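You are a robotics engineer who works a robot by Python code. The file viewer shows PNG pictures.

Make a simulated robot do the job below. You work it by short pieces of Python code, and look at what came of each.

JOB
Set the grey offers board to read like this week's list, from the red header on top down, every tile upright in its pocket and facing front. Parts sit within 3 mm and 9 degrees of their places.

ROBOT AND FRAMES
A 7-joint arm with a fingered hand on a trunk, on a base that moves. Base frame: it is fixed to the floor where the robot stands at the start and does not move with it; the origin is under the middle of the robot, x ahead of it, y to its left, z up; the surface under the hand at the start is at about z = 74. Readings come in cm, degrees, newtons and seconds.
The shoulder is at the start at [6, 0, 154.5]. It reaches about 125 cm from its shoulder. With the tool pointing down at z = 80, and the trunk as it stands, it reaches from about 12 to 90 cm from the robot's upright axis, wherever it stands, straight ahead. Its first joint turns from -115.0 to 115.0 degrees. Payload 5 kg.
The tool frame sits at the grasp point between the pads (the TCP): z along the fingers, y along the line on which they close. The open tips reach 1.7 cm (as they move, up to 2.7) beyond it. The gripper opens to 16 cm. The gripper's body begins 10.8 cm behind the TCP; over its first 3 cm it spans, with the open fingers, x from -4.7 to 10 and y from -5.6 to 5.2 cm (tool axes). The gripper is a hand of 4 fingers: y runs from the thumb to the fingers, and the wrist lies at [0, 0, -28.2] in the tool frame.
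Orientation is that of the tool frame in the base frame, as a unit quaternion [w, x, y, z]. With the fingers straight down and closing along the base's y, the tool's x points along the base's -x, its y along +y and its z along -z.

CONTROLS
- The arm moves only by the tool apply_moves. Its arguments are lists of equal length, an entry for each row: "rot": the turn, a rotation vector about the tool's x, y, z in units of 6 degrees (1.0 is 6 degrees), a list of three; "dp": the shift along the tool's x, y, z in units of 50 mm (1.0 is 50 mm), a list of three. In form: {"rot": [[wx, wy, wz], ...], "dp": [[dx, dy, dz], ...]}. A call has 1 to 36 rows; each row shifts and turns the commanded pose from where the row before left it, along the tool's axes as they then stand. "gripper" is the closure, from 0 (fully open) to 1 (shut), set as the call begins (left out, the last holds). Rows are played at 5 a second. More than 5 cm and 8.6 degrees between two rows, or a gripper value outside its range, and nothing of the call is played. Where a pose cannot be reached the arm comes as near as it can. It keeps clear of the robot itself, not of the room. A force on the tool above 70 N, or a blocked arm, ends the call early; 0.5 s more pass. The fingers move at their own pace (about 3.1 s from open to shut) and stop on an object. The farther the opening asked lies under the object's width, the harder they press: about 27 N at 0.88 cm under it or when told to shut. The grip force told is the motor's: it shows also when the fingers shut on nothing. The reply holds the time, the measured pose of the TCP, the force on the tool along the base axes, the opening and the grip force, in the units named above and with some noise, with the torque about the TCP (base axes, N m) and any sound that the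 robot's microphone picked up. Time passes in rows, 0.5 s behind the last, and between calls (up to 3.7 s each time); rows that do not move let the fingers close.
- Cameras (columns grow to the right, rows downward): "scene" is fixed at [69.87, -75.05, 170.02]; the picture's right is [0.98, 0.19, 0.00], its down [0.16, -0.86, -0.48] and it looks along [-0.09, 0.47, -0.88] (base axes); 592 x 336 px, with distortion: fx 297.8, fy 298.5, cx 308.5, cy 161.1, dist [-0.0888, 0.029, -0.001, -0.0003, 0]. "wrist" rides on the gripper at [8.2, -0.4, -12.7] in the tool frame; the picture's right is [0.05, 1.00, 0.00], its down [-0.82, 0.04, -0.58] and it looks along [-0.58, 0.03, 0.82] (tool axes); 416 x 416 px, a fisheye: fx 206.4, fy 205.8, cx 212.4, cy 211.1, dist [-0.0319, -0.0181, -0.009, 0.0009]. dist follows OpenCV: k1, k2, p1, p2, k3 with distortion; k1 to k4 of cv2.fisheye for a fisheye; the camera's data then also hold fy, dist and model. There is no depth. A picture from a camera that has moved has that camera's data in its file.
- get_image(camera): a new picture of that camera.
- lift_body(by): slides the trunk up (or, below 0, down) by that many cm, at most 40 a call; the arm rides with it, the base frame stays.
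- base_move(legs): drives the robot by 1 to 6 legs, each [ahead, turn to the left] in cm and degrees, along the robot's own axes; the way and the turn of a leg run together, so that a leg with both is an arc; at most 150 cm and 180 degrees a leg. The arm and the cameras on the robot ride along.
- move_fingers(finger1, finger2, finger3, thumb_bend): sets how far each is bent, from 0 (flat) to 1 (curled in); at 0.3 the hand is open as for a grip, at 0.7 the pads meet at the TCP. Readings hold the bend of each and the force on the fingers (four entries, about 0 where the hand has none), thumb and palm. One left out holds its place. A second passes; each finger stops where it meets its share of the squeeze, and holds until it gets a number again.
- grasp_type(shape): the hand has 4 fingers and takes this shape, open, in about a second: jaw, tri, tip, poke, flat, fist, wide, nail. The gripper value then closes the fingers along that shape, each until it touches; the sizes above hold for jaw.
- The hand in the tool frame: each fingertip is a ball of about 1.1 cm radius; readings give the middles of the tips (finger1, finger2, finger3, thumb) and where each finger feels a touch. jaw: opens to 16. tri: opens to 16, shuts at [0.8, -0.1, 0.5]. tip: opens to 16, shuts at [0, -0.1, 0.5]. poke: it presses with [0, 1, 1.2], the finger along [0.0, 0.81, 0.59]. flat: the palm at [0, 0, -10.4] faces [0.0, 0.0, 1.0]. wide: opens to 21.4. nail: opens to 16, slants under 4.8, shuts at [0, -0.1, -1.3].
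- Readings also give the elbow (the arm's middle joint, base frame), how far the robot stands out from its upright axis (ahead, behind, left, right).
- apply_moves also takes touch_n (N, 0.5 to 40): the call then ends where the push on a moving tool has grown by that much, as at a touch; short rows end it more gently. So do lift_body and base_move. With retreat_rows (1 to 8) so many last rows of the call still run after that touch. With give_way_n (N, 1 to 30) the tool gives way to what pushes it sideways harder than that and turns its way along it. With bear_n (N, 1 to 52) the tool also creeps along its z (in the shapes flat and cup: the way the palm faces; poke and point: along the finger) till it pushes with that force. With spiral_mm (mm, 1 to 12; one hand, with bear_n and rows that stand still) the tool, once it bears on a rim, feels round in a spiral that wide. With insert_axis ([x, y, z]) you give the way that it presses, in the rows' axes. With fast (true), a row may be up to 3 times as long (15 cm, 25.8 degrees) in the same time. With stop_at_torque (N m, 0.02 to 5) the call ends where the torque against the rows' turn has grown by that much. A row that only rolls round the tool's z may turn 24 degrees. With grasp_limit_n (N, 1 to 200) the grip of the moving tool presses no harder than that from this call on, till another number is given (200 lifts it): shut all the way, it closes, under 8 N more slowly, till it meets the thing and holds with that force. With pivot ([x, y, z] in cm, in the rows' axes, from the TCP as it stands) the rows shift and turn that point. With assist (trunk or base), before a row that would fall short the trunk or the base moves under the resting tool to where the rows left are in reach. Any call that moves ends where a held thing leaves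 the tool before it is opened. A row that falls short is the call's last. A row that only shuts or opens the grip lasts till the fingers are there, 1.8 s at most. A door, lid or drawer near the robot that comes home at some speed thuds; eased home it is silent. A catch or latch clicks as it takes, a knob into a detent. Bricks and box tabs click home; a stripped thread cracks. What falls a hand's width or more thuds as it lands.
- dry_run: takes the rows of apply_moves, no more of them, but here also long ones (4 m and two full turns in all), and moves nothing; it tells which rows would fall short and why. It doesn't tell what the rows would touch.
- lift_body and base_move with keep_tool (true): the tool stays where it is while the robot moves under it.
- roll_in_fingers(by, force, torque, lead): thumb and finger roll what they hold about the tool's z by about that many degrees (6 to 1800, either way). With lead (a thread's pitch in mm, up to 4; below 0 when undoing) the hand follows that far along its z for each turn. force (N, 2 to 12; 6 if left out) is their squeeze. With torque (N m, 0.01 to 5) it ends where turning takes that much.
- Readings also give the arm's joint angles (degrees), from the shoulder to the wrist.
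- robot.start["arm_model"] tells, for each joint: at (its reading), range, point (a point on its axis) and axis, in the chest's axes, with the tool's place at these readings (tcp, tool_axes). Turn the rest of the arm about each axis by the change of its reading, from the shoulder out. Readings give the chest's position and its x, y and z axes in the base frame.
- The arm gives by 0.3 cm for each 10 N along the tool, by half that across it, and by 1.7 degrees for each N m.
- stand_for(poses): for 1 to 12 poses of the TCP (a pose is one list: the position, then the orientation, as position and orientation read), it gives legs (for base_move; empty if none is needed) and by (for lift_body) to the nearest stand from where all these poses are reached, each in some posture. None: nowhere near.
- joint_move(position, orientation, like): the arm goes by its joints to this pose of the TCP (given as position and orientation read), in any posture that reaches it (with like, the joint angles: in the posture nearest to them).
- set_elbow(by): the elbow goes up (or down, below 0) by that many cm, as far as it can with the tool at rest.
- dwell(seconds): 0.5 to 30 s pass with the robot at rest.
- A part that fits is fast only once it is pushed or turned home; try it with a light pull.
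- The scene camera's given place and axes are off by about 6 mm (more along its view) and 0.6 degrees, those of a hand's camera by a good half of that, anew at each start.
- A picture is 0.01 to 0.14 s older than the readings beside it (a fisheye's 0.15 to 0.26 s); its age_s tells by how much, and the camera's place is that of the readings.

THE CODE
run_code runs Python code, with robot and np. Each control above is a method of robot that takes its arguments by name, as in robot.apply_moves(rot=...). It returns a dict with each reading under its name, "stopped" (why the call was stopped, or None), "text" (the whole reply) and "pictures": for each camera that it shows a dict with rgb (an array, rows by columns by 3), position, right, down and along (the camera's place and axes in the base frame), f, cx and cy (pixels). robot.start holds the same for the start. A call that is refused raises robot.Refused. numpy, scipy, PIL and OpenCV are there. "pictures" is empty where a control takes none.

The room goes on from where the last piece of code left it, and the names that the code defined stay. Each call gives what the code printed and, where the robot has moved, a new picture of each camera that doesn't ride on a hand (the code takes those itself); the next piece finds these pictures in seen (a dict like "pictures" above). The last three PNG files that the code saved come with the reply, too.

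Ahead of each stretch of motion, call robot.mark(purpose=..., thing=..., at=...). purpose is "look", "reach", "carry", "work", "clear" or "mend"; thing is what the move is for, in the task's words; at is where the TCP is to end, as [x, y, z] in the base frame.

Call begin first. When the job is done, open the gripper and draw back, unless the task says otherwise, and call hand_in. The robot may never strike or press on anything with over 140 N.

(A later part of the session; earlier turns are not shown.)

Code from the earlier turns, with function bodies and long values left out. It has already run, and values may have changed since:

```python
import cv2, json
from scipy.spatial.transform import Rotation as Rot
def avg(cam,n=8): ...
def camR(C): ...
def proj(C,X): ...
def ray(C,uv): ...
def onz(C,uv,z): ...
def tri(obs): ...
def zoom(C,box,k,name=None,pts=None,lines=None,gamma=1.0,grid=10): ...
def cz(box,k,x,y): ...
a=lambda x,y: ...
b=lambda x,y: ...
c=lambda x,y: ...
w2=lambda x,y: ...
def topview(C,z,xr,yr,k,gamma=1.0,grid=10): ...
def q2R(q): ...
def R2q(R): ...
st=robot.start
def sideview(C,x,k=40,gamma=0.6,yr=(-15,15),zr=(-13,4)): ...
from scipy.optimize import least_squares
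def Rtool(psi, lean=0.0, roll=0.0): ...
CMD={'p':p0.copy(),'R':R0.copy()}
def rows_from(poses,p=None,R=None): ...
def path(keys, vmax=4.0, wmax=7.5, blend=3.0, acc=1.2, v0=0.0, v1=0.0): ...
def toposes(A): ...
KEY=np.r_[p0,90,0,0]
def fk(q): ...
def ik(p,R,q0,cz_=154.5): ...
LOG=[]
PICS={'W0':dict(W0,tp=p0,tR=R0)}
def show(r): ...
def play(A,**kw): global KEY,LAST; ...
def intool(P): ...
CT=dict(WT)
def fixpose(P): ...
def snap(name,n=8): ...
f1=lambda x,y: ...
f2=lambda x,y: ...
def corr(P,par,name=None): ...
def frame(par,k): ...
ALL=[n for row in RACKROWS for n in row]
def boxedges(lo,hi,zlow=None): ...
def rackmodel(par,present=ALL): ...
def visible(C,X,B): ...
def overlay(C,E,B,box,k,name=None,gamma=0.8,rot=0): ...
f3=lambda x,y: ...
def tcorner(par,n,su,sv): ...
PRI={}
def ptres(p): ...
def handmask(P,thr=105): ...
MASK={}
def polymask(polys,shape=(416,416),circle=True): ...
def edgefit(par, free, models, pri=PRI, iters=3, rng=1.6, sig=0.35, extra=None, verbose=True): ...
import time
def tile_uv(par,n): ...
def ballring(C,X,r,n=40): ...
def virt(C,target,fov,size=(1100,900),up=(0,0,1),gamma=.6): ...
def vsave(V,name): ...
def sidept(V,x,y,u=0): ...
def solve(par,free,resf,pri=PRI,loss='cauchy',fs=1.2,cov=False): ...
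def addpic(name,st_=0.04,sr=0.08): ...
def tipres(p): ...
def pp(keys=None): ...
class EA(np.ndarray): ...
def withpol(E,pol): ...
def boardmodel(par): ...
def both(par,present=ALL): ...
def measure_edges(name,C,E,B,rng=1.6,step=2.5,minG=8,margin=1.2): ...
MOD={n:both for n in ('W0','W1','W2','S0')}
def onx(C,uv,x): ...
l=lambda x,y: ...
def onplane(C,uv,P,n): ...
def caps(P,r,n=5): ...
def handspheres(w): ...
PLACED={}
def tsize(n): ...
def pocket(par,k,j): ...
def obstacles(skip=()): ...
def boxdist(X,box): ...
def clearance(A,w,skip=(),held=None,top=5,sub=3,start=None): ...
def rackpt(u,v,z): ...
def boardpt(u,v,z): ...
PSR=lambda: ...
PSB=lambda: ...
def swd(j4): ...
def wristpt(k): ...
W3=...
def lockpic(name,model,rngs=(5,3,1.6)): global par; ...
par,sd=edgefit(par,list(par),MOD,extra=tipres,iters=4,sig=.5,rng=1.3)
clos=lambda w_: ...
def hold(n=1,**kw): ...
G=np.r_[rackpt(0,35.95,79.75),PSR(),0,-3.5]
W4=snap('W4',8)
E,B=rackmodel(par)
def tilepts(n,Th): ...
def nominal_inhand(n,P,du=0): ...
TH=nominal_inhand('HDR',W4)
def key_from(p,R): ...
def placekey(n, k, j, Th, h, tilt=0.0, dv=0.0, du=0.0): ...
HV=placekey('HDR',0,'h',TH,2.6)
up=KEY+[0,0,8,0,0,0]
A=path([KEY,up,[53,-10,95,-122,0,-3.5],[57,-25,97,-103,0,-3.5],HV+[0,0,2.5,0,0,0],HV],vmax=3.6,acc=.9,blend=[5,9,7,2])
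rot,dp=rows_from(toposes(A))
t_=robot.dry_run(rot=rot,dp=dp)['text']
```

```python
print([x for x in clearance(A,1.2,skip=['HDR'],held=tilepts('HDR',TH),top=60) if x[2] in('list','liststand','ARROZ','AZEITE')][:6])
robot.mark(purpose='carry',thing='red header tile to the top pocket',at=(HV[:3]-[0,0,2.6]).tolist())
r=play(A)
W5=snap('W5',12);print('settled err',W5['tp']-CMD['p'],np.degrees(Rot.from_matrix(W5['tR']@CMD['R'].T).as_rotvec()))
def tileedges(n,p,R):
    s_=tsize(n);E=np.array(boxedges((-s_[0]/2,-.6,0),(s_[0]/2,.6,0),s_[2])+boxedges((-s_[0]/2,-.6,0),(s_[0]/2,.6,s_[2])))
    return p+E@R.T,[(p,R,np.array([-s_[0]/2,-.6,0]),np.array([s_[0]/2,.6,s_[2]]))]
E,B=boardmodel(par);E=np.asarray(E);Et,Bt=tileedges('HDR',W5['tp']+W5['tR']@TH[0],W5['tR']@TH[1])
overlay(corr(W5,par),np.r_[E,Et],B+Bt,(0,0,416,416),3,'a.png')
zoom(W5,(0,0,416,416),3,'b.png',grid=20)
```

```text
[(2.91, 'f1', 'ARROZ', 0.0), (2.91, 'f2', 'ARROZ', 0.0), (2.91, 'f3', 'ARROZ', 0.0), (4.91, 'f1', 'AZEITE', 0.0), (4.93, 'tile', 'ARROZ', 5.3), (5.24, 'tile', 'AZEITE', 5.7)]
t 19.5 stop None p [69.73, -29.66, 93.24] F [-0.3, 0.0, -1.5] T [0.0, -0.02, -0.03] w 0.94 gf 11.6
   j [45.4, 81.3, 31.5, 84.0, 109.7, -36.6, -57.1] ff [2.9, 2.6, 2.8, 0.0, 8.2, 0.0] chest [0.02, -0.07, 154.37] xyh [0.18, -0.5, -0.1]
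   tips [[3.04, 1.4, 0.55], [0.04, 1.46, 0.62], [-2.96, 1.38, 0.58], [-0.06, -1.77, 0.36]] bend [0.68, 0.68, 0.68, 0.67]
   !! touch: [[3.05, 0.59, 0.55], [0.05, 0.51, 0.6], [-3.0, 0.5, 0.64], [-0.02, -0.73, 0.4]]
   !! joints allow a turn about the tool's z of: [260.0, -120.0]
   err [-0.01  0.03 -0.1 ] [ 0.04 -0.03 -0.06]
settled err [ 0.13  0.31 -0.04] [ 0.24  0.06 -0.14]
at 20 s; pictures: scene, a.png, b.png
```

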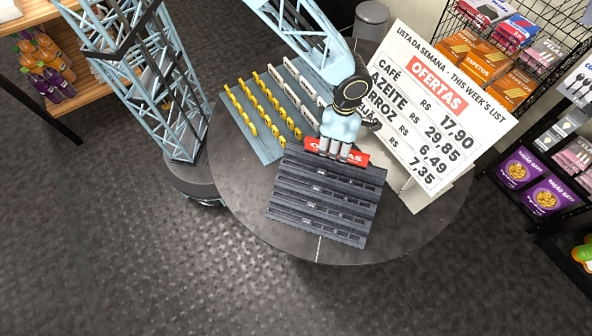

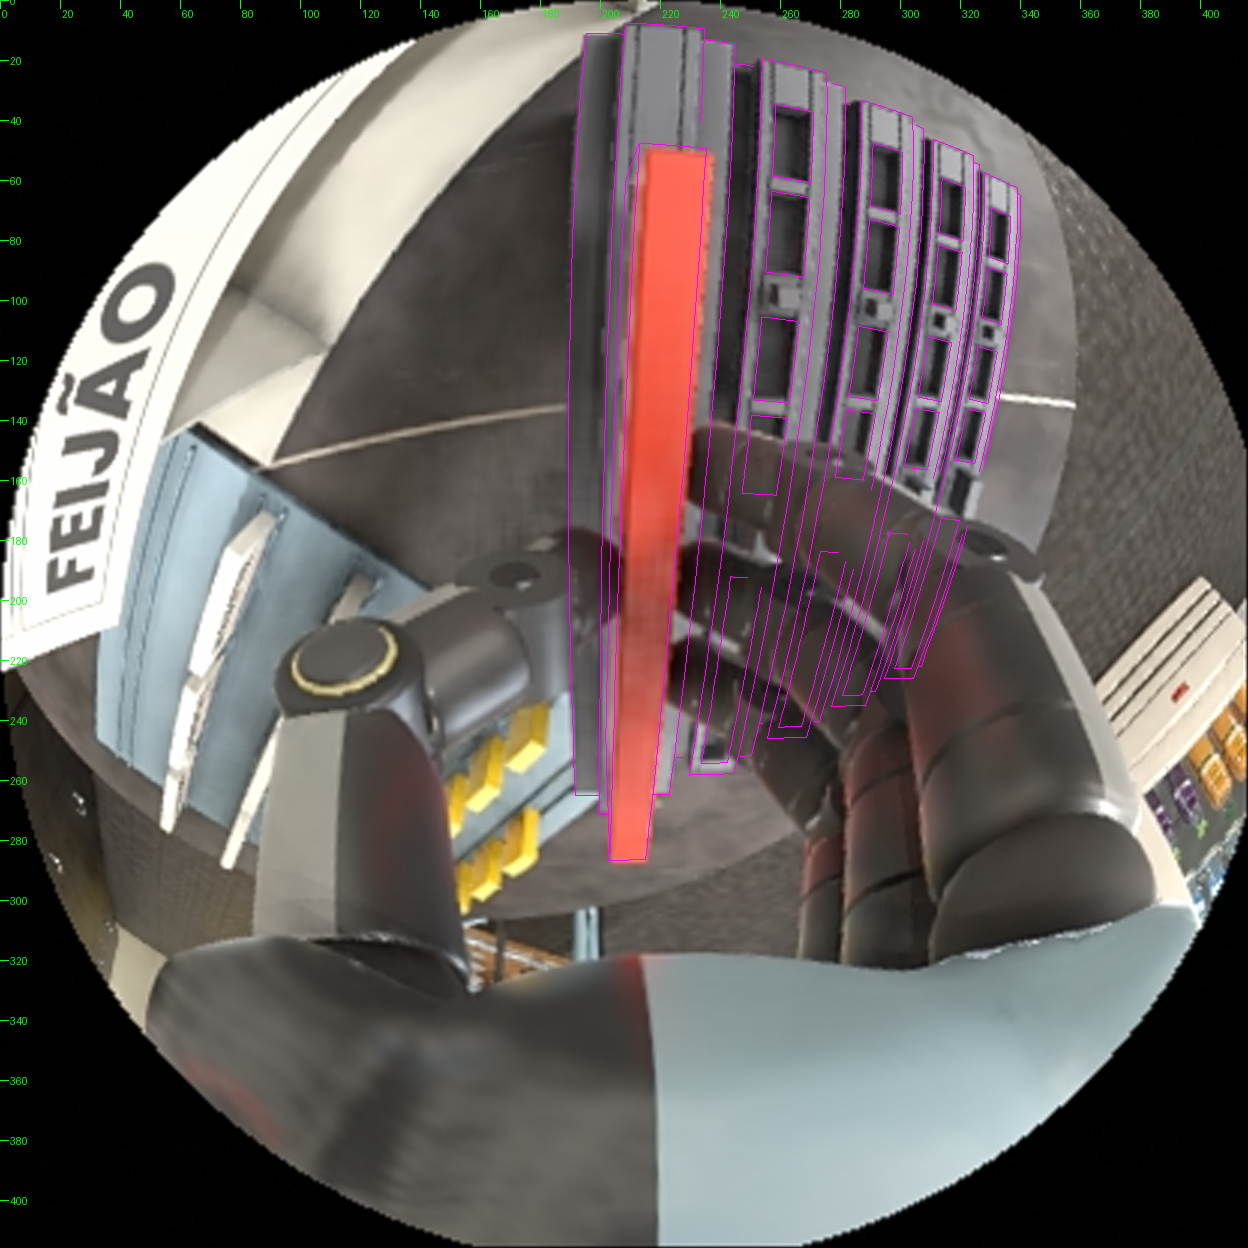

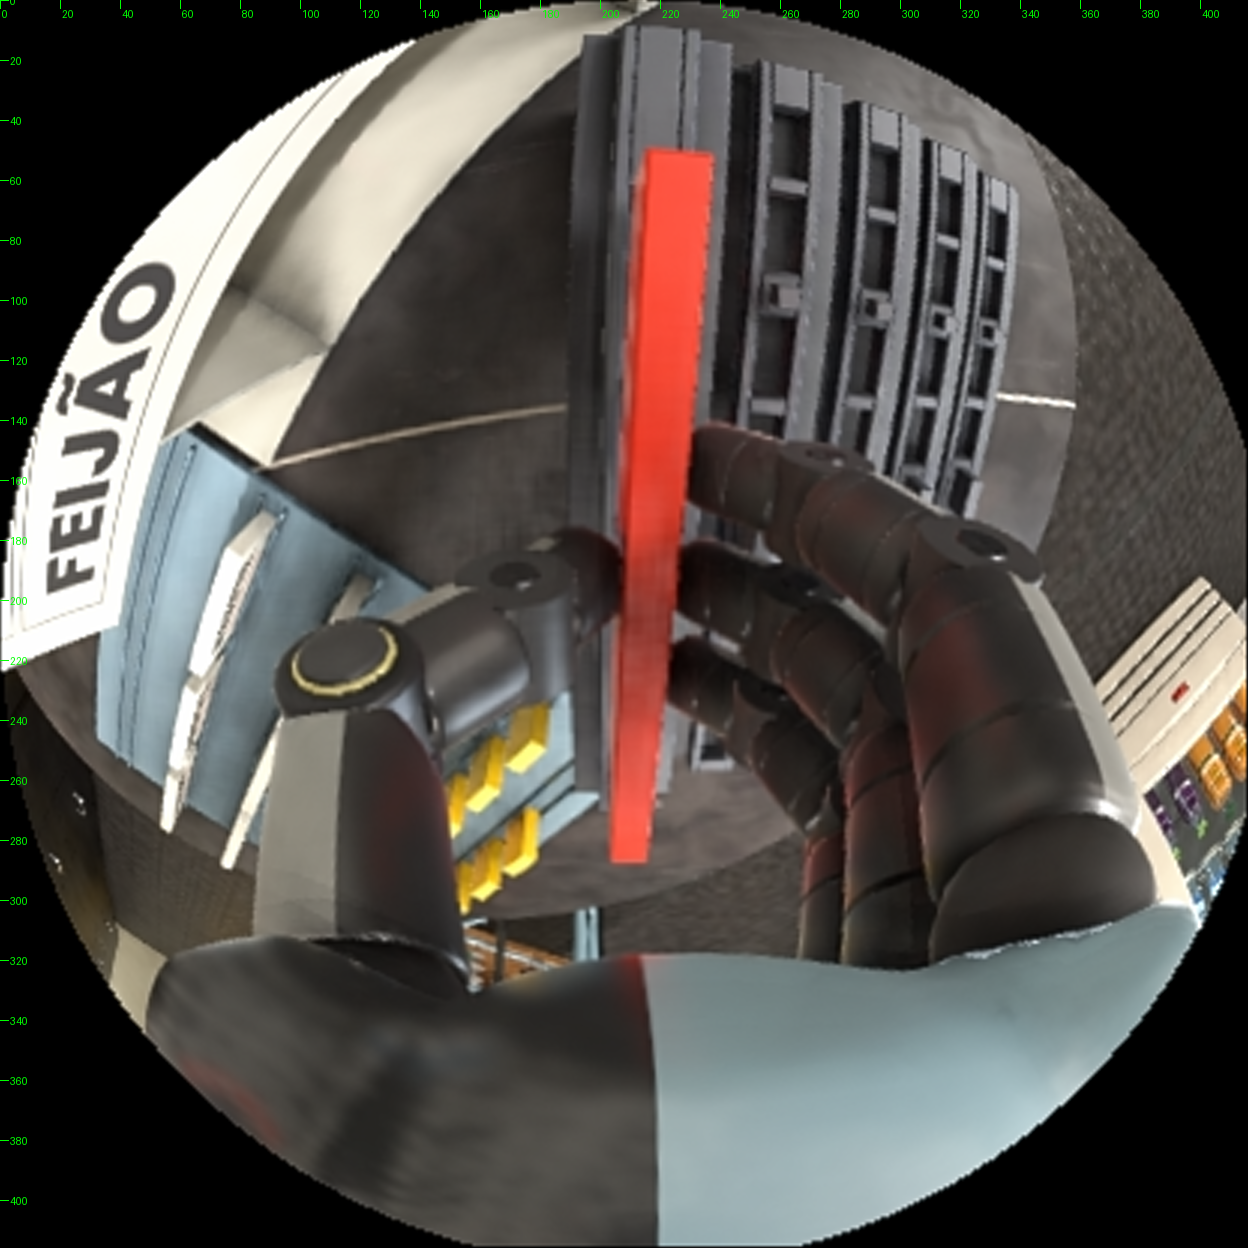

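```python
for i in range(4):
    P=fixpose(dict(robot.get_image(camera='wrist')['pictures']['wrist'])); print(P['tp']-CMD['p'],np.degrees(Rot.from_matrix(P['tR']@CMD['R'].T).as_rotvec()),P['age_s'])
for k,P in r['pictures'].items():
    if k=='wrist':
        P=fixpose(dict(P)); print('with move',P['tp']-CMD['p'],P['age_s'])
d_=robot.dwell(seconds=0.5); show(d_); print(np.array(d_['position'])-CMD['p'],np.degrees(Rot.from_matrix(q2R(d_['orientation'])@CMD['R'].T).as_rotvec()))
P=fixpose(dict(robot.get_image(camera='wrist')['pictures']['wrist'])); print(P['tp']-CMD['p'],np.degrees(Rot.from_matrix(P['tR']@CMD['R'].T).as_rotvec()),P['age_s'])
```

```text
[ 0.13  0.31 -0.04] [ 0.24  0.06 -0.14] 0.196
[ 0.13  0.31 -0.04] [ 0.24  0.06 -0.14] 0.196
[ 0.13  0.31 -0.04] [ 0.24  0.06 -0.14] 0.196
[ 0.13  0.31 -0.04] [ 0.24  0.06 -0.14] 0.196
t 20.0 stop None p [69.75, -29.64, 93.26] F [0.5, -1.3, -1.8] T [-0.02, 0.04, -0.01] w 0.94 gf 11.2
   j [45.3, 81.2, 31.5, 84.1, 109.7, -36.5, -56.9] ff [2.8, 2.7, 2.9, 0.0, 8.2, 0.1] chest [0.02, -0.08, 154.37] xyh [0.18, -0.5, -0.1]
   tips [[3.04, 1.4, 0.55], [0.04, 1.46, 0.62], [-2.96, 1.38, 0.58], [-0.06, -1.77, 0.36]] bend [0.68, 0.68, 0.68, 0.67]
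   !! mean force: [-0.18, -0.52, -1.18]
   !! touch: [[3.01, 0.49, 0.66], [-0.01, 0.56, 0.6], [-2.99, 0.53, 0.63], [-0.02, -0.64, 0.47]]
[ 0.01  0.05 -0.08] [ 0.03 -0.14 -0.06]
[ 0.16  0.32 -0.03] [ 0.21 -0.02 -0.13] 0.204
at 20 s; pictures: scene
```

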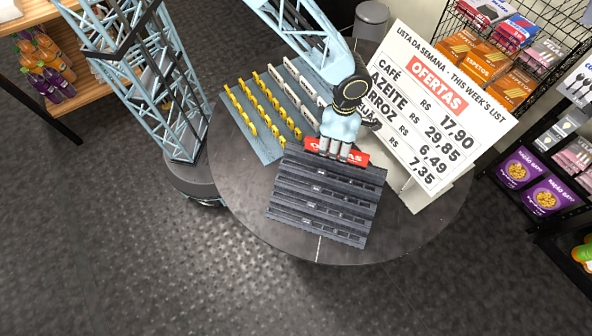

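```python
def handmask(w,margin=2.5,held=None):
    C=corr(CT,par);m=np.zeros((416,416),np.uint8)
    for k,S_ in handspheres(w).items():
        if k in('palm','cam','wrist'): continue
        for s0,s1 in zip(S_[:-1],S_[1:]):
            for t in (0,.5,1):
                s_=s0*(1-t)+s1*t; rr=s_[3]+(0.25 if s_[2]<-.8 else 0.02)
                cv2.fillPoly(m,[np.round(ballring(C,s_[:3],rr,20)).astype(np.int32)],1)
    m=cv2.dilate(m,cv2.getStructuringElement(cv2.MORPH_ELLIPSE,(int(2*margin)+1,)*2))
    m[303:]=1;yy,xx=np.mgrid[:416,:416]; m[np.hypot(xx-208,yy-208)>203]=1
    if held is not None:
        n,Th=held;E,_=tileedges(n,*Th);h=cv2.convexHull(np.round(proj(C,np.concatenate([E[:,0]*(1-t)+E[:,1]*t for t in np.linspace(0,1,6)]))).astype(np.int32))
        t_=np.zeros_like(m);cv2.fillPoly(t_,[h],1);m|=cv2.dilate(t_,np.ones((9,9),np.uint8))
    return m
def placedboxes(par):
    o,R=frame(par,'b');B=[]
    for n,(k,j) in PLACED.items():
        P=pocket(par,k,j);s_=tsize(n)+[.5,.6,.2];B.append((o,R,P-s_*[.5,.5,0],P+s_*[.5,.5,1]))
    return B
def mkmodel(rack=True,board=True):
    pres=[n for n in ALL if n not in PLACED and n!=HELD];pb=placedboxes(par)
    def m(p):
        if rack and board: E,B=both(p,pres)
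        elif rack: E,B=rackmodel(p,pres)
        else: E,B=boardmodel(p)
        return E,B+pb
    return m
def fit_inhand(name,n,Th,sig=(.15,.2,.15,1.,3.,1.5),rngs=(3.5,2,1.3),draw=None):
    global par
    PICS['_t']=dict(CT,rgb=PICS[name]['rgb']);MASK['_t']=handmask(0.95,margin=1.5)
    ks=['h0','h1','h2','h3','h4','h5'];p=dict(par);p.update({k:0. for k in ks})
    pri={k:(0,s_) for k,s_ in zip(ks,[sig[0],sig[1],sig[2],sig[4],sig[3],sig[5]])}
    def pose(p):
        dR=Rot.from_rotvec(np.radians([p['h3'],p['h4'],p['h5']])).as_matrix();c_=np.array([0,0,.5])
        return c_+dR@(Th[0]-c_)+[p['h0'],p['h1'],p['h2']],dR@Th[1]
    m=lambda p:tileedges(n,*pose(p))
    for rg in rngs: p,s_=edgefit(p,ks,{'_t':m},pri=pri,iters=2,rng=rg,sig=.45*rg,verbose=rg==rngs[-1])
    T=pose(p);print('inhand d',[round(p[k],2) for k in ks],'sd',[round(float(s_[k]),2) for k in ks]);print('  top',T[0],'bottom',T[0]+T[1][:,2]*tsize(n)[2],'rot',np.degrees(Rot.from_matrix(T[1]).as_rotvec()))
    return T
HELD='HDR'
MASK['W5']=handmask(.95,held=('HDR',TH));addpic('W5');MOD['W5']=mkmodel();lockpic('W5',MOD['W5'],(2,1.3))
MASK['W4']=handmask(.95,held=('HDR',TH));addpic('W4');MOD['W4']=mkmodel(board=False)
par,sd=edgefit(par,list(par),MOD,extra=tipres,iters=3,sig=.5,rng=1.3)
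pp();print(tipres(par)[:8]*1.6)
TH2=fit_inhand('W5','HDR',TH)
E,B=boardmodel(par);E=np.asarray(E);Et,Bt=tileedges('HDR',*TH2)
overlay(corr(W5,par,'W5'),E,B,(180,0,350,170),7,'a.png',gamma=.7)
overlay(corr(PICS['_t'],par),Et,Bt,(170,35,270,300),5,'b.png')
```

```text
W5 [0.05, 0.12, -0.15, 0.08, 0.02, -0.02]
{'W0': (809, 0.15), 'W1': (723, 0.29), 'W2': (872, 0.25), 'S0': (810, 0.15), 'W3': (404, 0.29), 'W5': (616, 0.29), 'W4': (300, 0.15)}
stx=0.22(0.19) sty=0.29(0.14) stz=0.39(0.16) srx=0.52(0.08) sry=0.01(0.10) srz=0.13(0.07) wtx=-0.09(0.03) wty=0.40(0.04) wtz=0.34(0.06) wrx=-0.09(0.04) wry=0.44(0.05) wrz=0.03(0.05) rx=34.13(0.03) ry=-13.79(0.03) ra=-46.06(0.06) dp=5.49(0.01) wp=12.99(0.02) t=1.25(0.01) wd=3.03(0.01) ww=11.01(0.02) wh=19.98(0.06) zt=79.70(0.06) zth=80.69(0.07) zr=74.62(0.07) ru0=-20.00(0.05) ru1=19.96(0.03) rv0=-3.47(0.02) rv1=40.38(0.04) ztw=79.69(0.06) v1=6.48(0.01) v2=12.96(0.02) v3=20.45(0.02) v4=27.91(0.03) v5=35.92(0.04) bx=53.23(0.04) by=-27.29(0.03) ba=-8.04(0.06) bp=4.80(0.01) br=2.60(0.01) bz=85.58(0.06) bh=1.27(0.02) brw=1.16(0.01) bpw=0.72(0.00) bl=33.42(0.05) bh0=6.68(0.09) bh1=26.84(0.15) bw0=0.86(0.05) bw1=12.04(0.06) bd0=17.35(0.04) bd1=21.12(0.04) bd2=25.98(0.04) bd3=29.75(0.04) bdl=1.61(0.01) ztab=74.20(0.01) W0.tx=-0.01(0.03) W0.rx=0.02(0.05) W0.ty=0.04(0.03) W0.ry=-0.06(0.05) W0.tz=-0.02(0.03) W0.rz=0.04(0.04) W1.tx=0.01(0.03) W1.rx=-0.05(0.05) W1.ty=0.03(0.03) W1.ry=0.06(0.04) W1.tz=0.01(0.03) W1.rz=-0.09(0.04) W2.tx=0.00(0.03) W2.rx=-0.16(0.05) W2.ty=-0.10(0.03) W2.ry=-0.08(0.04) W2.tz=0.07(0.03) W2.rz=-0.01(0.04) W3.tx=0.04(0.03) W3.rx=0.08(0.06) W3.ty=0.04(0.03) W3.ry=-0.02(0.05) W3.tz=0.04(0.03) W3.rz=0.14(0.05) W5.tx=0.01(0.03) W5.rx=0.10(0.05) W5.ty=0.06(0.03) W5.ry=-0.01(0.05) W5.tz=-0.09(0.03) W5.rz=0.02(0.05) W4.tx=-0.01(0.03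) W4.rx=0.01(0.06) W4.ty=-0.05(0.03) W4.ry=0.12(0.05) W4.tz=0.00(0.03) W4.rz=-0.10(0.05)
[-0.63 -0.37 -0.75 -0.16 -0.57  0.25 -1.5   0.29]
{'_t': (56, 0.33)}
inhand d [-0.09, 0.03, -0.1, 2.3, 0.26, 0.19] sd [0.02, 0.01, 0.07, 0.26, 0.51, 0.08]
  top [-0.01  0.1  -0.97] bottom [ 0.03 -0.5   5.  ] rot [5.8  0.38 0.18]
at 20 s; pictures: a.png, b.png
```

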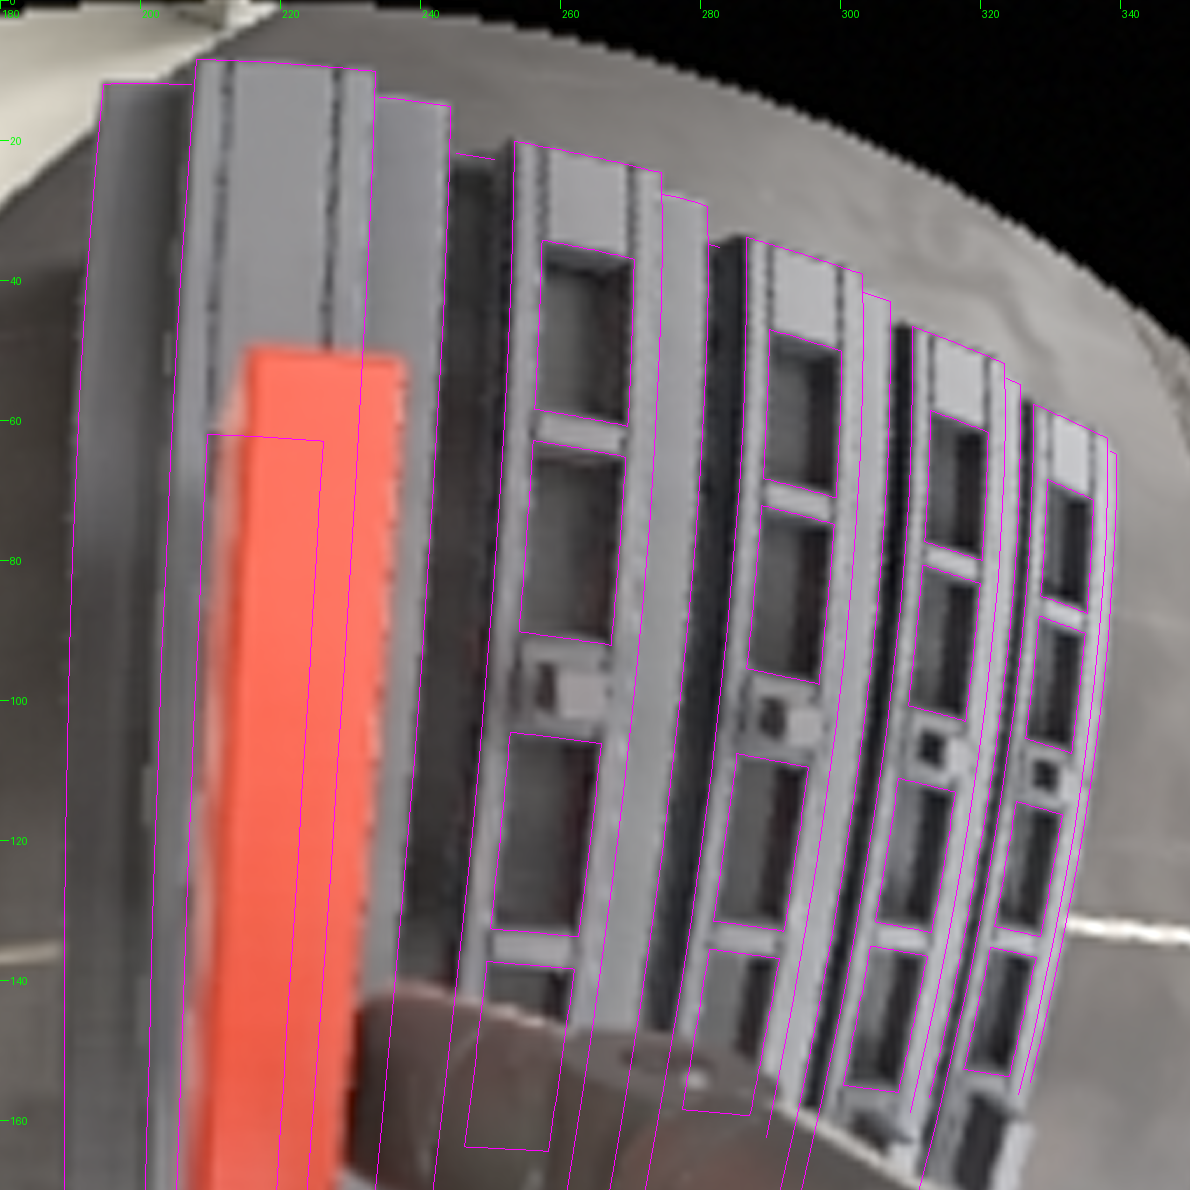

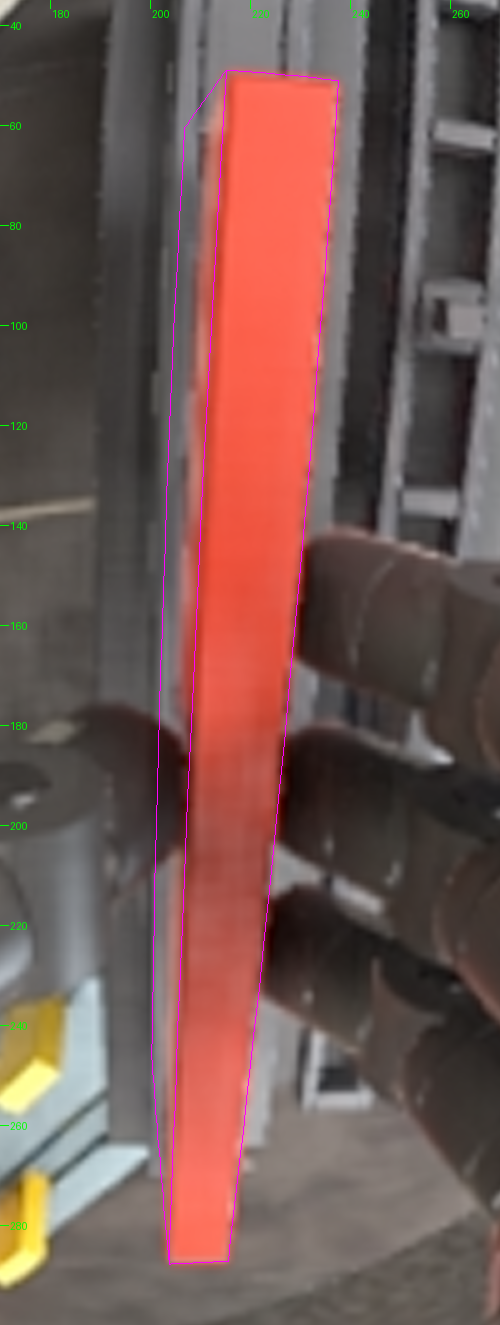

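```python
im=W5['rgb']
for v in (70,100,130,160,225): print(v,[(u,)+tuple(int(x) for x in im[v-2:v+3,u].mean(0)) for u in range(203,217)] if v<200 else [(u,)+tuple(int(x) for x in im[v-2:v+3,u].mean(0)) for u in range(199,210)])
def retilt(Th,ang):
    rv=np.degrees(Rot.from_matrix(Th[1]).as_rotvec());rv[0]=ang;return Th[0],Rot.from_rotvec(np.radians(rv)).as_matrix()
Ct=corr(CT,par)
for ang in (1,2,3,4):
    T=retilt(TH2,ang);X=T[0]+np.array([[x,-.6,6] for x in np.linspace(10,-10,200)])@T[1].T;uv=proj(Ct,X);print(ang,np.interp([70,100,130,160,225],uv[:,1],uv[:,0]))
S5=avg('scene',8)
C5=corr(W5,par,'W5')
def toolpose(name):
    C=corr(PICS[name],par,name);Ct=corr(CT,par);R=camR(C).T@camR(Ct);return C['position']-R@Ct['position'],R
tp,tR=toolpose('W5');T=retilt(TH2,2.3);Et,Bt=tileedges('HDR',tp+tR@T[0],tR@T[1]);E,B=boardmodel(par)
overlay(corr(S5,par),np.r_[np.asarray(E),Et],B+Bt,(295,125,385,185),14,'a.png'); zoom(S5,(295,125,385,185),14,'b.png')
```

```text
70 [(203, 53, 50, 50), (204, 60, 58, 57), (205, 73, 72, 72), (206, 90, 90, 91), (207, 89, 89, 91), (208, 89, 90, 93), (209, 95, 90, 93), (210, 84, 63, 63), (211, 133, 84, 78), (212, 169, 95, 84), (213, 187, 93, 80), (214, 186, 71, 55), (215, 195, 51, 33), (216, 235, 70, 50)]
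100 [(203, 68, 66, 65), (204, 69, 67, 67), (205, 76, 74, 74), (206, 72, 71, 72), (207, 82, 78, 79), (208, 88, 71, 71), (209, 109, 65, 61), (210, 168, 94, 84), (211, 183, 86, 74), (212, 182, 66, 51), (213, 195, 54, 37), (214, 223, 61, 42), (215, 251, 78, 58), (216, 252, 77, 57)]
130 [(203, 74, 72, 72), (204, 78, 76, 76), (205, 76, 74, 75), (206, 77, 70, 71), (207, 85, 61, 60), (208, 137, 88, 82), (209, 175, 102, 92), (210, 184, 90, 77), (211, 176, 57, 42), (212, 202, 56, 38), (213, 226, 62, 42), (214, 239, 68, 47), (215, 240, 68, 47), (216, 240, 67, 46)]
160 [(203, 98, 96, 98), (204, 91, 89, 91), (205, 103, 89, 92), (206, 130, 86, 86), (207, 154, 74, 70), (208, 170, 64, 55), (209, 174, 49, 37), (210, 185, 41, 27), (211, 217, 60, 43), (212, 228, 64, 46), (213, 231, 65, 48), (214, 230, 65, 48), (215, 228, 65, 47), (216, 227, 65, 47)]
225 [(199, 56, 54, 54), (200, 51, 50, 50), (201, 97, 95, 96), (202, 111, 104, 105), (203, 119, 97, 97), (204, 149, 107, 103), (205, 163, 100, 92), (206, 156, 75, 65), (207, 139, 44, 35), (208, 164, 66, 57), (209, 171, 73, 64)]
1 [212.6  210.92 209.39 207.98 205.29]
2 [211.3  209.65 208.17 206.82 204.33]
3 [210.   208.38 206.95 205.67 203.38]
4 [208.7  207.11 205.73 204.52 202.43]
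at 20 s; pictures: a.png, b.png
```

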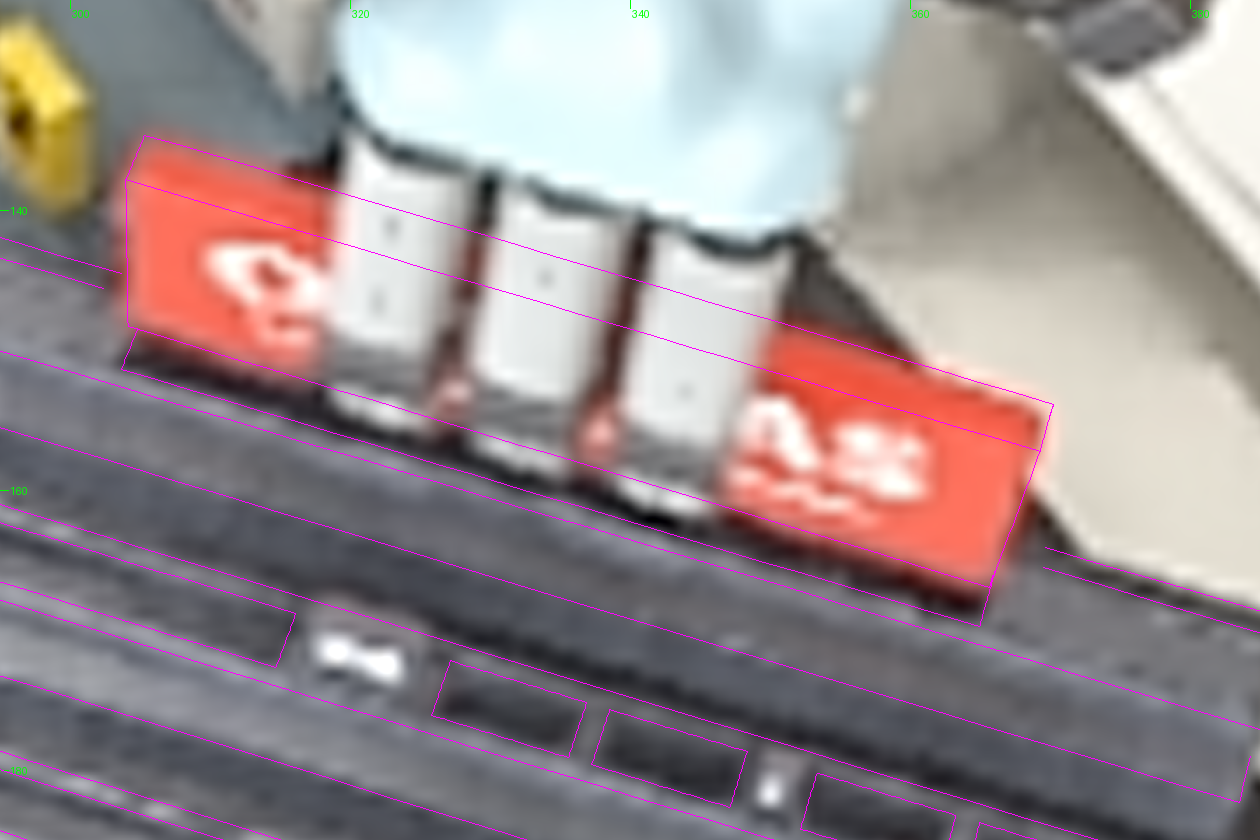

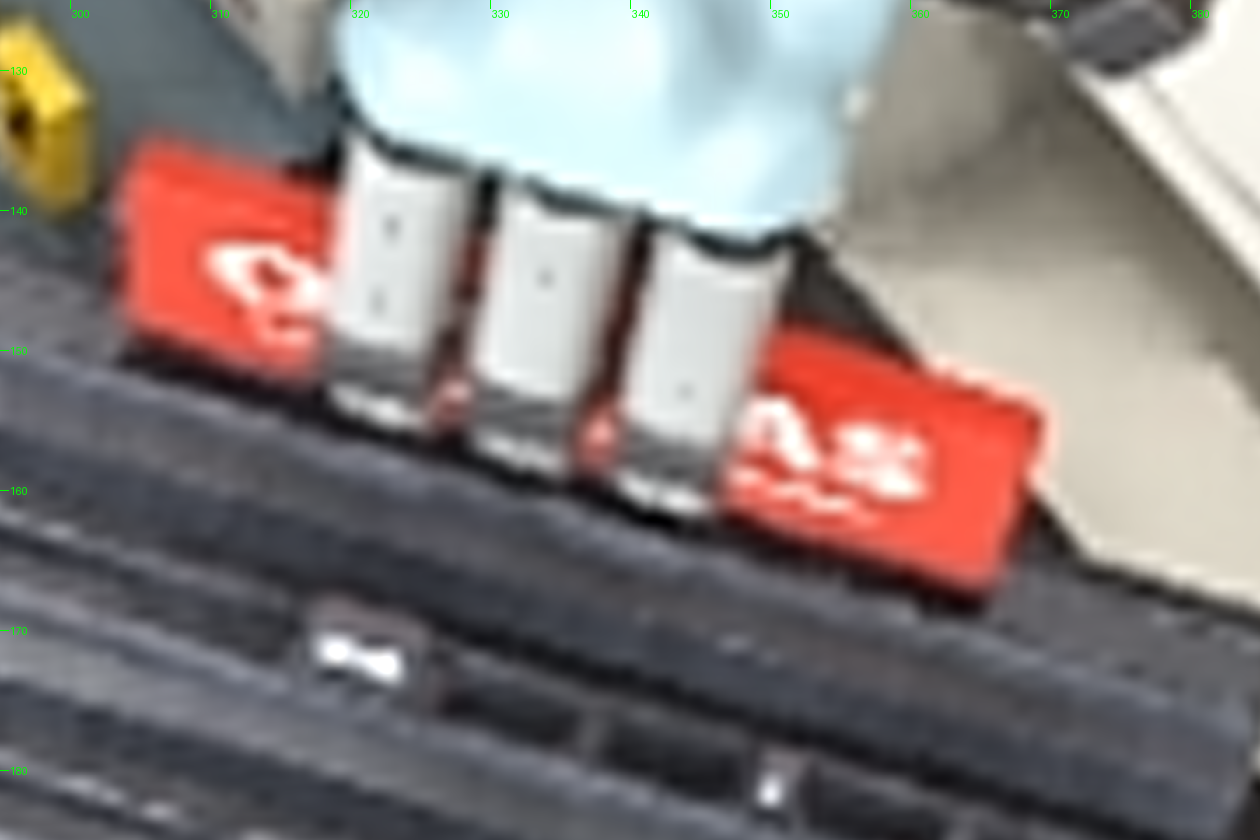

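```python
TH=retilt(TH2,2.4)
def tile_in_board(name,n,Th):
    tp,tR=toolpose(name);o,R=frame(par,'b');p=tp+tR@(Th[0]+Th[1][:,2]*tsize(n)[2]);return (p-o)@R,key_from(p,tR@Th[1])[3:]-[PSB(),0,0]
print(tile_in_board('W5','HDR',TH),pocket(par,0,'h'))
OFF=KEY-key_from(*toolpose('W5'));print('off',OFF)
K1=placekey('HDR',0,'h',TH,1.65,du=-.02)+OFF;K2=placekey('HDR',0,'h',TH,-0.25,du=-.02)+OFF;print(KEY,K1,K2)
A=np.array([K1+[0,0,.4,0,0,0],K1]+[K1+(K2-K1)*t for t in np.linspace(0,1,7)[1:]])
r=play(A,touch_n=3)
W6=snap('W6',6);MASK['W6']=handmask(.95,held=('HDR',TH));addpic('W6');lockpic('W6',mkmodel(),(2,1.3))
print(tile_in_board('W6','HDR',TH),pocket(par,0,'h'))
zoom(W6,(150,0,330,310),4,'a.png',gamma=.7)
```

```text
(array([16.77,  0.11, 88.39]), array([-0.33,  0.07, -0.87])) [16.76  0.   85.58]
off [-0.12 -0.3  -0.08  0.11  0.19 -0.23]
[ 69.74 -29.69  93.34 -98.08  -0.12  -3.5 ] [ 69.7  -29.87  92.18 -97.75  -0.19  -2.63] [ 69.7  -29.87  90.28 -97.75  -0.19  -2.63]
t 22.3 stop stopped in row 8: the force on the tool changed by as much as was asked; the commanded pose now lies on the row's line, as far along as the tool got p [69.72, -29.75, 90.57] F [-0.9, -0.5, -0.7] T [-0.01, -0.01, -0.03] w 1.01 gf 11.3
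   j [45.8, 84.3, 32.0, 81.1, 109.9, -36.6, -59.6] ff [3.3, 3.1, 3.3, 0.1, 9.8, 0.0] chest [0.01, -0.07, 154.36] xyh [0.18, -0.5, -0.1]
   tips [[3.04, 1.4, 0.55], [0.04, 1.46, 0.62], [-2.96, 1.38, 0.58], [0.0, -1.68, 0.32]] bend [0.69, 0.69, 0.69, 0.67]
   !! touch: [[3.02, 0.51, 0.55], [-0.04, 0.5, 0.44], [-2.95, 0.49, 0.41], [0.01, -0.62, 0.48]]
   !! joints allow a turn about the tool's z of: [260.0, -110.0]
   !! stopped in row 8: the force on the tool changed by as much as was asked; the commanded pose now lies on the row's line, as far along as the tool got
   err [0. 0. 0.] [0. 0. 0.]
W6 [-0.14, -0.0, 0.06, 0.06, 0.03, 0.0]
(array([16.76, -0.03, 85.73]), array([ 0.21, -0.02,  0.03])) [16.76  0.   85.58]
at 22 s; pictures: scene, a.png
```

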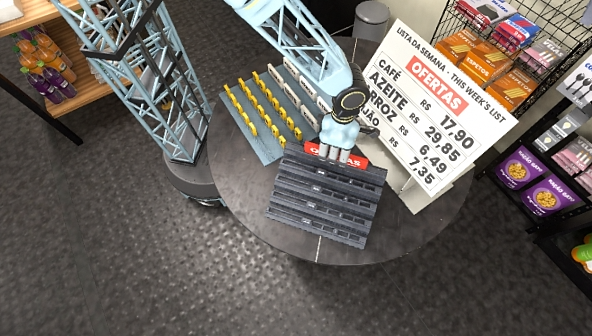

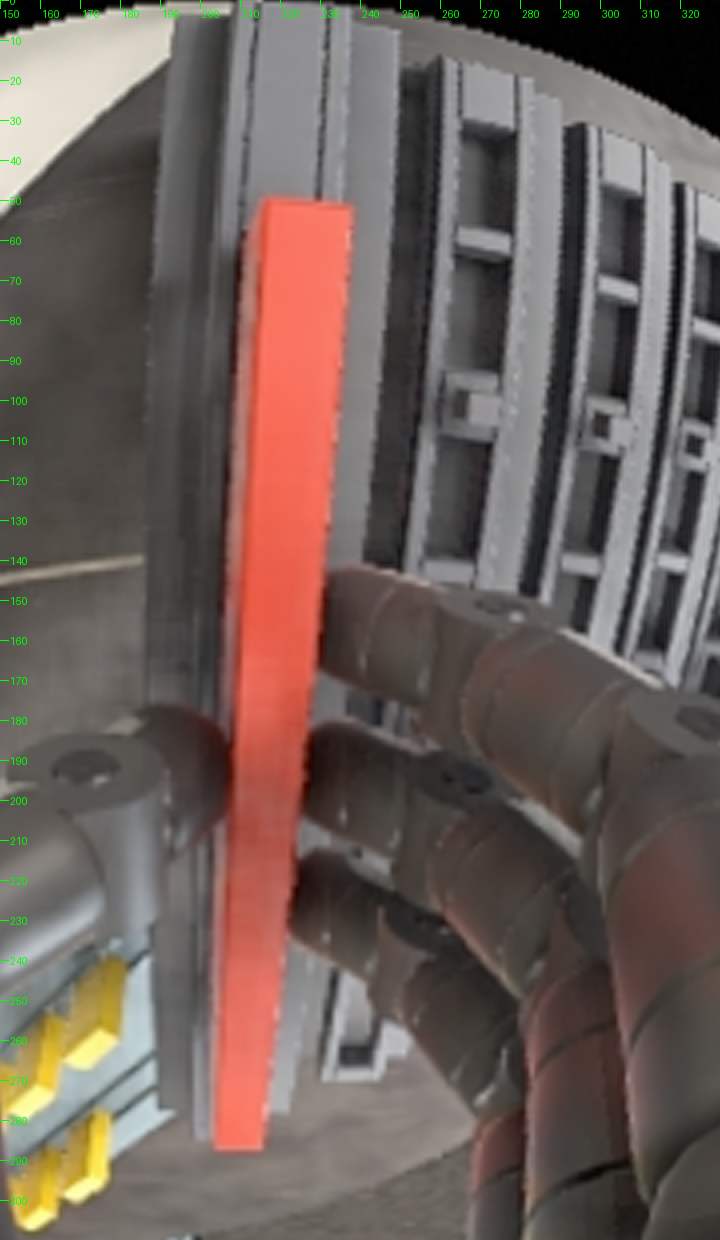

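```python
KEY=np.r_[K2[:2],r['position'][2]-.02,K2[3:]];CMD['p'],CMD['R']=toposes([KEY])[0]
def play(A,quiet=False,**kw):
    global KEY,LAST
    P=toposes(A); rot,dp=rows_from(P); K0=KEY.copy()
    r=robot.apply_moves(rot=rot,dp=dp,**kw); LAST=r; LOG.append(r)
    if r['stopped'] is None: KEY=np.array(A[-1],float)
    else:
        AA=np.array([K0]+list(A));t=np.linspace(0,len(AA)-1,40*len(AA));D=np.stack([np.interp(t,np.arange(len(AA)),AA[:,j]) for j in range(6)],1)
        KEY=D[np.linalg.norm(D[:,:3]-r['position'],axis=1).argmin()]
    CMD['p'],CMD['R']=toposes([KEY])[0]
    print('t',r['time'],'STOP:' if r['stopped'] else '',(r['stopped'] or '')[:70],'p',r['position'],'err',np.array(r['position'])-CMD['p'],'F',r['contact_force'],'w',r['gripper_width'],'ff',r['finger forces'])
    if not quiet: print('   j',r['joint angles'],'tips',r['fingertips'],r.get('touch',''))
    for l in r['text'].split('\n'):
        if l.split(':')[0] not in st and l.strip() and not l.startswith(('joints allow','touch','stopped in','mean force')): print('   !!',l)
    return r
def margin(A,w,skip,held,start,need=2.0):
    A=np.array([start]+list(A)); t=np.linspace(0,len(A)-1,(len(A)-1)*2+1); A=np.stack([np.interp(t,np.arange(len(A)),A[:,j]) for j in range(6)],1)
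    S_=np.concatenate([v[::2] if k[0] in 'tf' else v for k,v in handspheres(w).items()]+([np.c_[held,np.zeros(len(held))]] if held is not None else []))
    X=np.array([p+S_[:,:3]@R.T for p,R in toposes(A)]);ds=np.linalg.norm(A[:,:3]-A[0,:3],axis=1);de=np.linalg.norm(A[:,:3]-A[-1,:3],axis=1);m=9
    for on,box in obstacles(skip).items():
        if boxdist(A[:,:3],box).min()>(25 if on.startswith('list') else 16): continue
        d=(boxdist(X,box)-S_[:,3]).min(1);nd=need*(1.75 if on.startswith('list') else 1)
        req=np.minimum(nd,np.minimum(min(d[0],nd)*.85-.1+.2*np.maximum(ds-5.5,0),min(d[-1],nd)*.85-.1+.2*np.maximum(de-4,0)))
        m=min(m,(d-req).min())
    return m
def route(K0,K1,ups,downs,w,skip=(),held=None,dir0=(0,0,1),dir1=(0,0,1),vmax=4.4,acc=1.0):
    cands=[]
    for u_ in ups:
      for d_ in downs:
        a_=K0+np.r_[np.array(dir0)*u_,0,0,0];b_=K1+np.r_[np.array(dir1)*d_,0,0,0];dd=b_[:2]-a_[:2];nrm=np.array([dd[1],-dd[0]])/np.linalg.norm(dd);nrm*=-np.sign(nrm[0])
        for f in (.35,.5,.65):
          for lat in (0,3,6,10,14):
            for dz in (1,3,5,7.5,10):
                v=a_+(b_-a_)*f;v[:2]+=nrm*lat;v[2]+=dz;K=[K0,a_,v,b_,K1]
                cands.append((sum(np.linalg.norm((q-p)[:3]) for p,q in zip(K[:-1],K[1:])),K,[u_*.55,30,d_*.6]))
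    cands.sort(key=lambda c_:c_[0]);best=None
    for L,K,bl in cands:
        A=path(K,vmax=vmax,acc=acc,blend=bl);m=margin(A,w,skip,held,K0)
        if best is None or m>best[0]: best=(m,A,K)
        if m>=0: break
    print('route margin',round(best[0],2),'rows',len(best[1]),'via',best[2][1][:3],best[2][2][:3],best[2][3][:3]);return best[1],best[0]
def reachable(A):
    rot,dp=rows_from(toposes(A));t_=robot.dry_run(rot=rot,dp=dp)['text']
    if not t_.startswith('every'): print(t_)
    return t_.startswith('every')
ROLL=-2.5
def graspkey(n,du=0,D=.7,lean=0):
    u,v,wd,zt=tile_uv(par,n);R=Rtool(PSR(),lean,ROLL);return np.r_[rackpt(u+du,v,zt-D)-R@[0,0.03,.5],PSR(),lean,ROLL]
robot.mark(purpose='clear',thing='red header tile',at=(KEY[:3]+[0,0,4]).tolist())
r=play([KEY.copy()]+list(path([KEY,KEY+[0,0,4,0,0,0]],vmax=2.5,acc=.9)),gripper=clos(2.7))
PLACED['HDR']=(0,'h');HELD=None
W7=snap('W7',6);MASK['W7']=handmask(2.6);addpic('W7');lockpic('W7',mkmodel(),(2,1.3))
def placedview(name,n,fn,box=(150,0,330,310)):
    k,j=PLACED[n];Pk=pocket(par,k,j);Et,Bt=tileedges(n,boardpt(*(Pk+[0,0,tsize(n)[2]])),Rtool(PSB()));overlay(corr(PICS[name],par,name),Et,Bt,box,4,fn,gamma=.7)
placedview('W7','HDR','a.png')
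OFFR=np.array([-.1,-.15,-.03,0,0,0])
G=graspkey('CAFE',-2.0,.8)+OFFR;t0=time.time();A,m=route(KEY,G,(1,3),(5,7),2.6);print(time.time()-t0,clearance(A,2.6),reachable(A))
```

```text
t 24.6   p [69.73, -29.92, 94.67] err [ 0.03 -0.05  0.12] F [-0.1, -0.3, 0.0] w 2.73 ff [0.0, 0.0, 0.1, 0.0, 0.0, 0.0]
   j [46.9, 80.5, 33.2, 84.6, 110.5, -37.8, -59.2] tips [[2.99, 2.5, 0.57], [0.03, 2.37, 0.61], [-3.08, 2.37, 0.63], [0.06, -2.6, 0.4]] 
W7 [-0.01, -0.04, 0.21, 0.02, -0.09, 0.04]
route margin 0.18 rows 12 via [ 69.7  -29.87  95.55] [ 65.05 -22.09  94.63] [56.42 -7.63 84.36]
0.12296128273010254 [(0.55, 'thumb', 'CAFE', 11.0), (0.79, 'f1', 'CAFE', 11.0), (0.79, 'f2', 'CAFE', 11.0), (0.79, 'f3', 'CAFE', 11.0), (1.63, 'f2', '2b', 12.0)] True
at 25 s; pictures: scene, a.png
```

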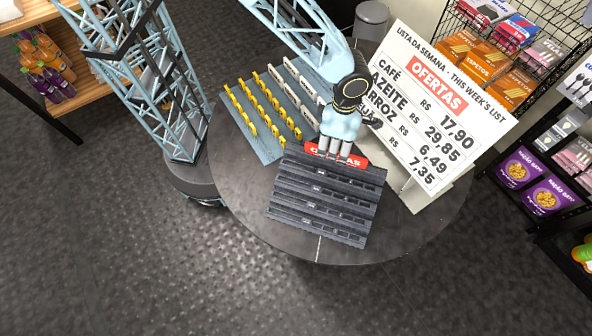

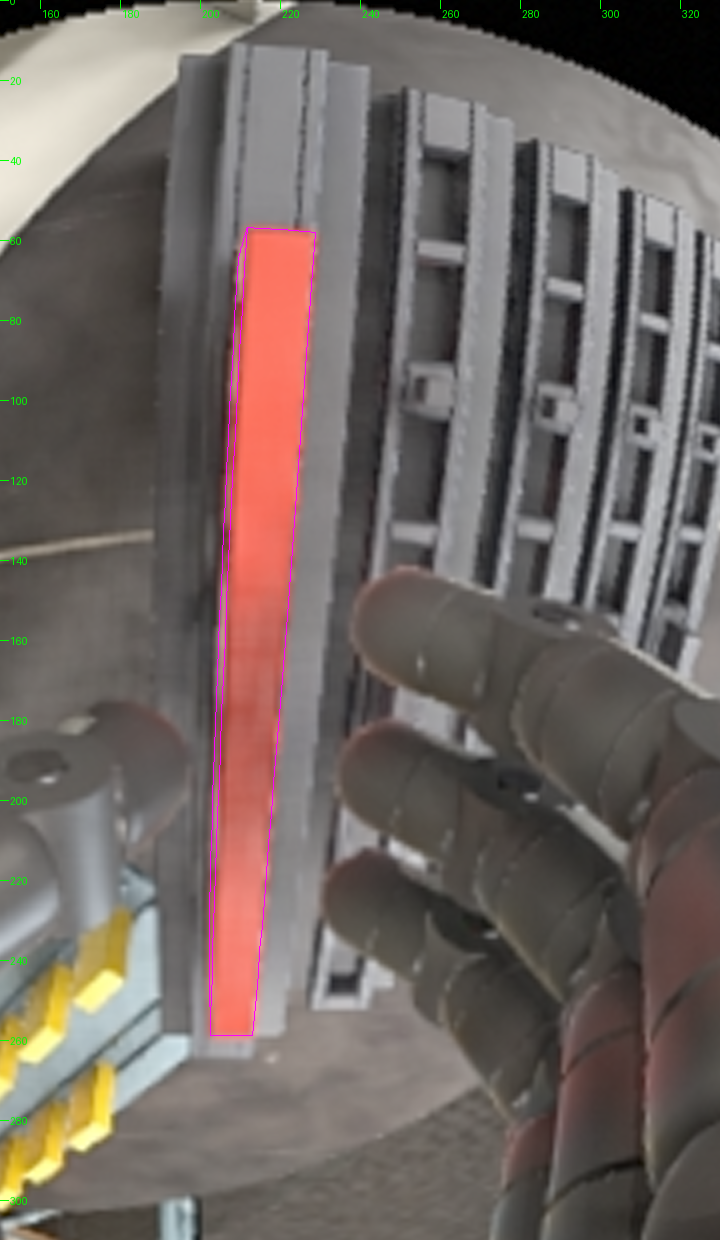

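```python
def route(K0,K1,ups,downs,w,skip=(),held=None,dir0=(0,0,1),dir1=(0,0,1),vmax=4.2,acc=.9,s0=None,s1=3.5):
    cands=[]
    for u_ in ups:
      for d_ in downs:
        a_=K0+np.r_[np.array(dir0)*u_,0,0,0];b_=K1+np.r_[np.array(dir1)*d_,0,0,0];dd=b_[:2]-a_[:2];nrm=np.array([dd[1],-dd[0]])/np.linalg.norm(dd);nrm*=-np.sign(nrm[0])
        for f in (.35,.5,.65):
          for lat in (0,3,6,10,14):
            for dz in (1,3,5,7.5,10):
                v=a_+(b_-a_)*f;v[:2]+=nrm*lat;v[2]+=dz;K=[K0,a_,v,b_,K1]
                cands.append((sum(np.linalg.norm((q-p)[:3]) for p,q in zip(K[:-1],K[1:])),K,[u_*.85 if s0 is None else u_-s0,30,d_-s1]))
    cands.sort(key=lambda c_:c_[0]);best=None
    for L,K,bl in cands:
        A=path(K,vmax=vmax,acc=acc,blend=bl);m=margin(A,w,skip,held,K0)
        if best is None or m>best[0]: best=(m,A,K)
        if m>=0: break
    print('route margin',round(best[0],2),'rows',len(best[1]),'via',best[2][1][:3],best[2][2][:3],best[2][3][:3],'list',[x for x in clearance(best[1],w,skip,held,top=999,start=K0) if x[2].startswith('list')][0]);return best[1],best[0]
cnt=[10]
def newpic(tag,w,held=None,n=6,**mk):
    cnt[0]+=1;nm=f'{tag}{cnt[0]}';snap(nm,n);MASK[nm]=handmask(w,held=held);addpic(nm);lockpic(nm,mkmodel(**mk),(2.2,1.3));return nm
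A,m=route(KEY,G,(1,3),(7,),2.6)
if m>=0 and reachable(A):
    robot.mark(purpose='reach',thing='CAFÉ tile',at=G[:3].tolist())
    r=play(A)
    nm=newpic('g',2.7,board=False);tp,tR=toolpose(nm);o,R=frame(par,'r');print('grasp err uvz',(tp-(G-OFFR)[:3])@R,key_from(tp,tR)[3:]-G[3:])
    E,B=rackmodel(par,[n for n in ALL if n not in PLACED]);overlay(corr(PICS[nm],par,nm),E,B,(0,0,416,320),3,'a.png')
```

```text
route margin 0.18 rows 13 via [ 69.7  -29.87  95.55] [ 63.06 -18.75  93.96] [56.42 -7.63 86.36] list (5.1, 'cam', 'list', 13.0)
t 27.7   p [56.54, -7.53, 79.52] err [0.12 0.1  0.16] F [0.2, -0.7, -0.2] w 2.75 ff [0.0, 0.0, 0.1, 0.0, 0.0, 0.0]
   j [21.0, 86.9, 13.9, 98.1, 77.4, -16.5, 39.1] tips [[2.99, 2.5, 0.57], [0.03, 2.37, 0.61], [-3.08, 2.37, 0.63], [0.06, -2.6, 0.4]] 
g11 [0.11, -0.08, -0.2, -0.04, 0.18, 0.04]
grasp err uvz [ 0.02 -0.    0.27] [0.08 0.01 0.33]
at 28 s; pictures: scene, a.png
```

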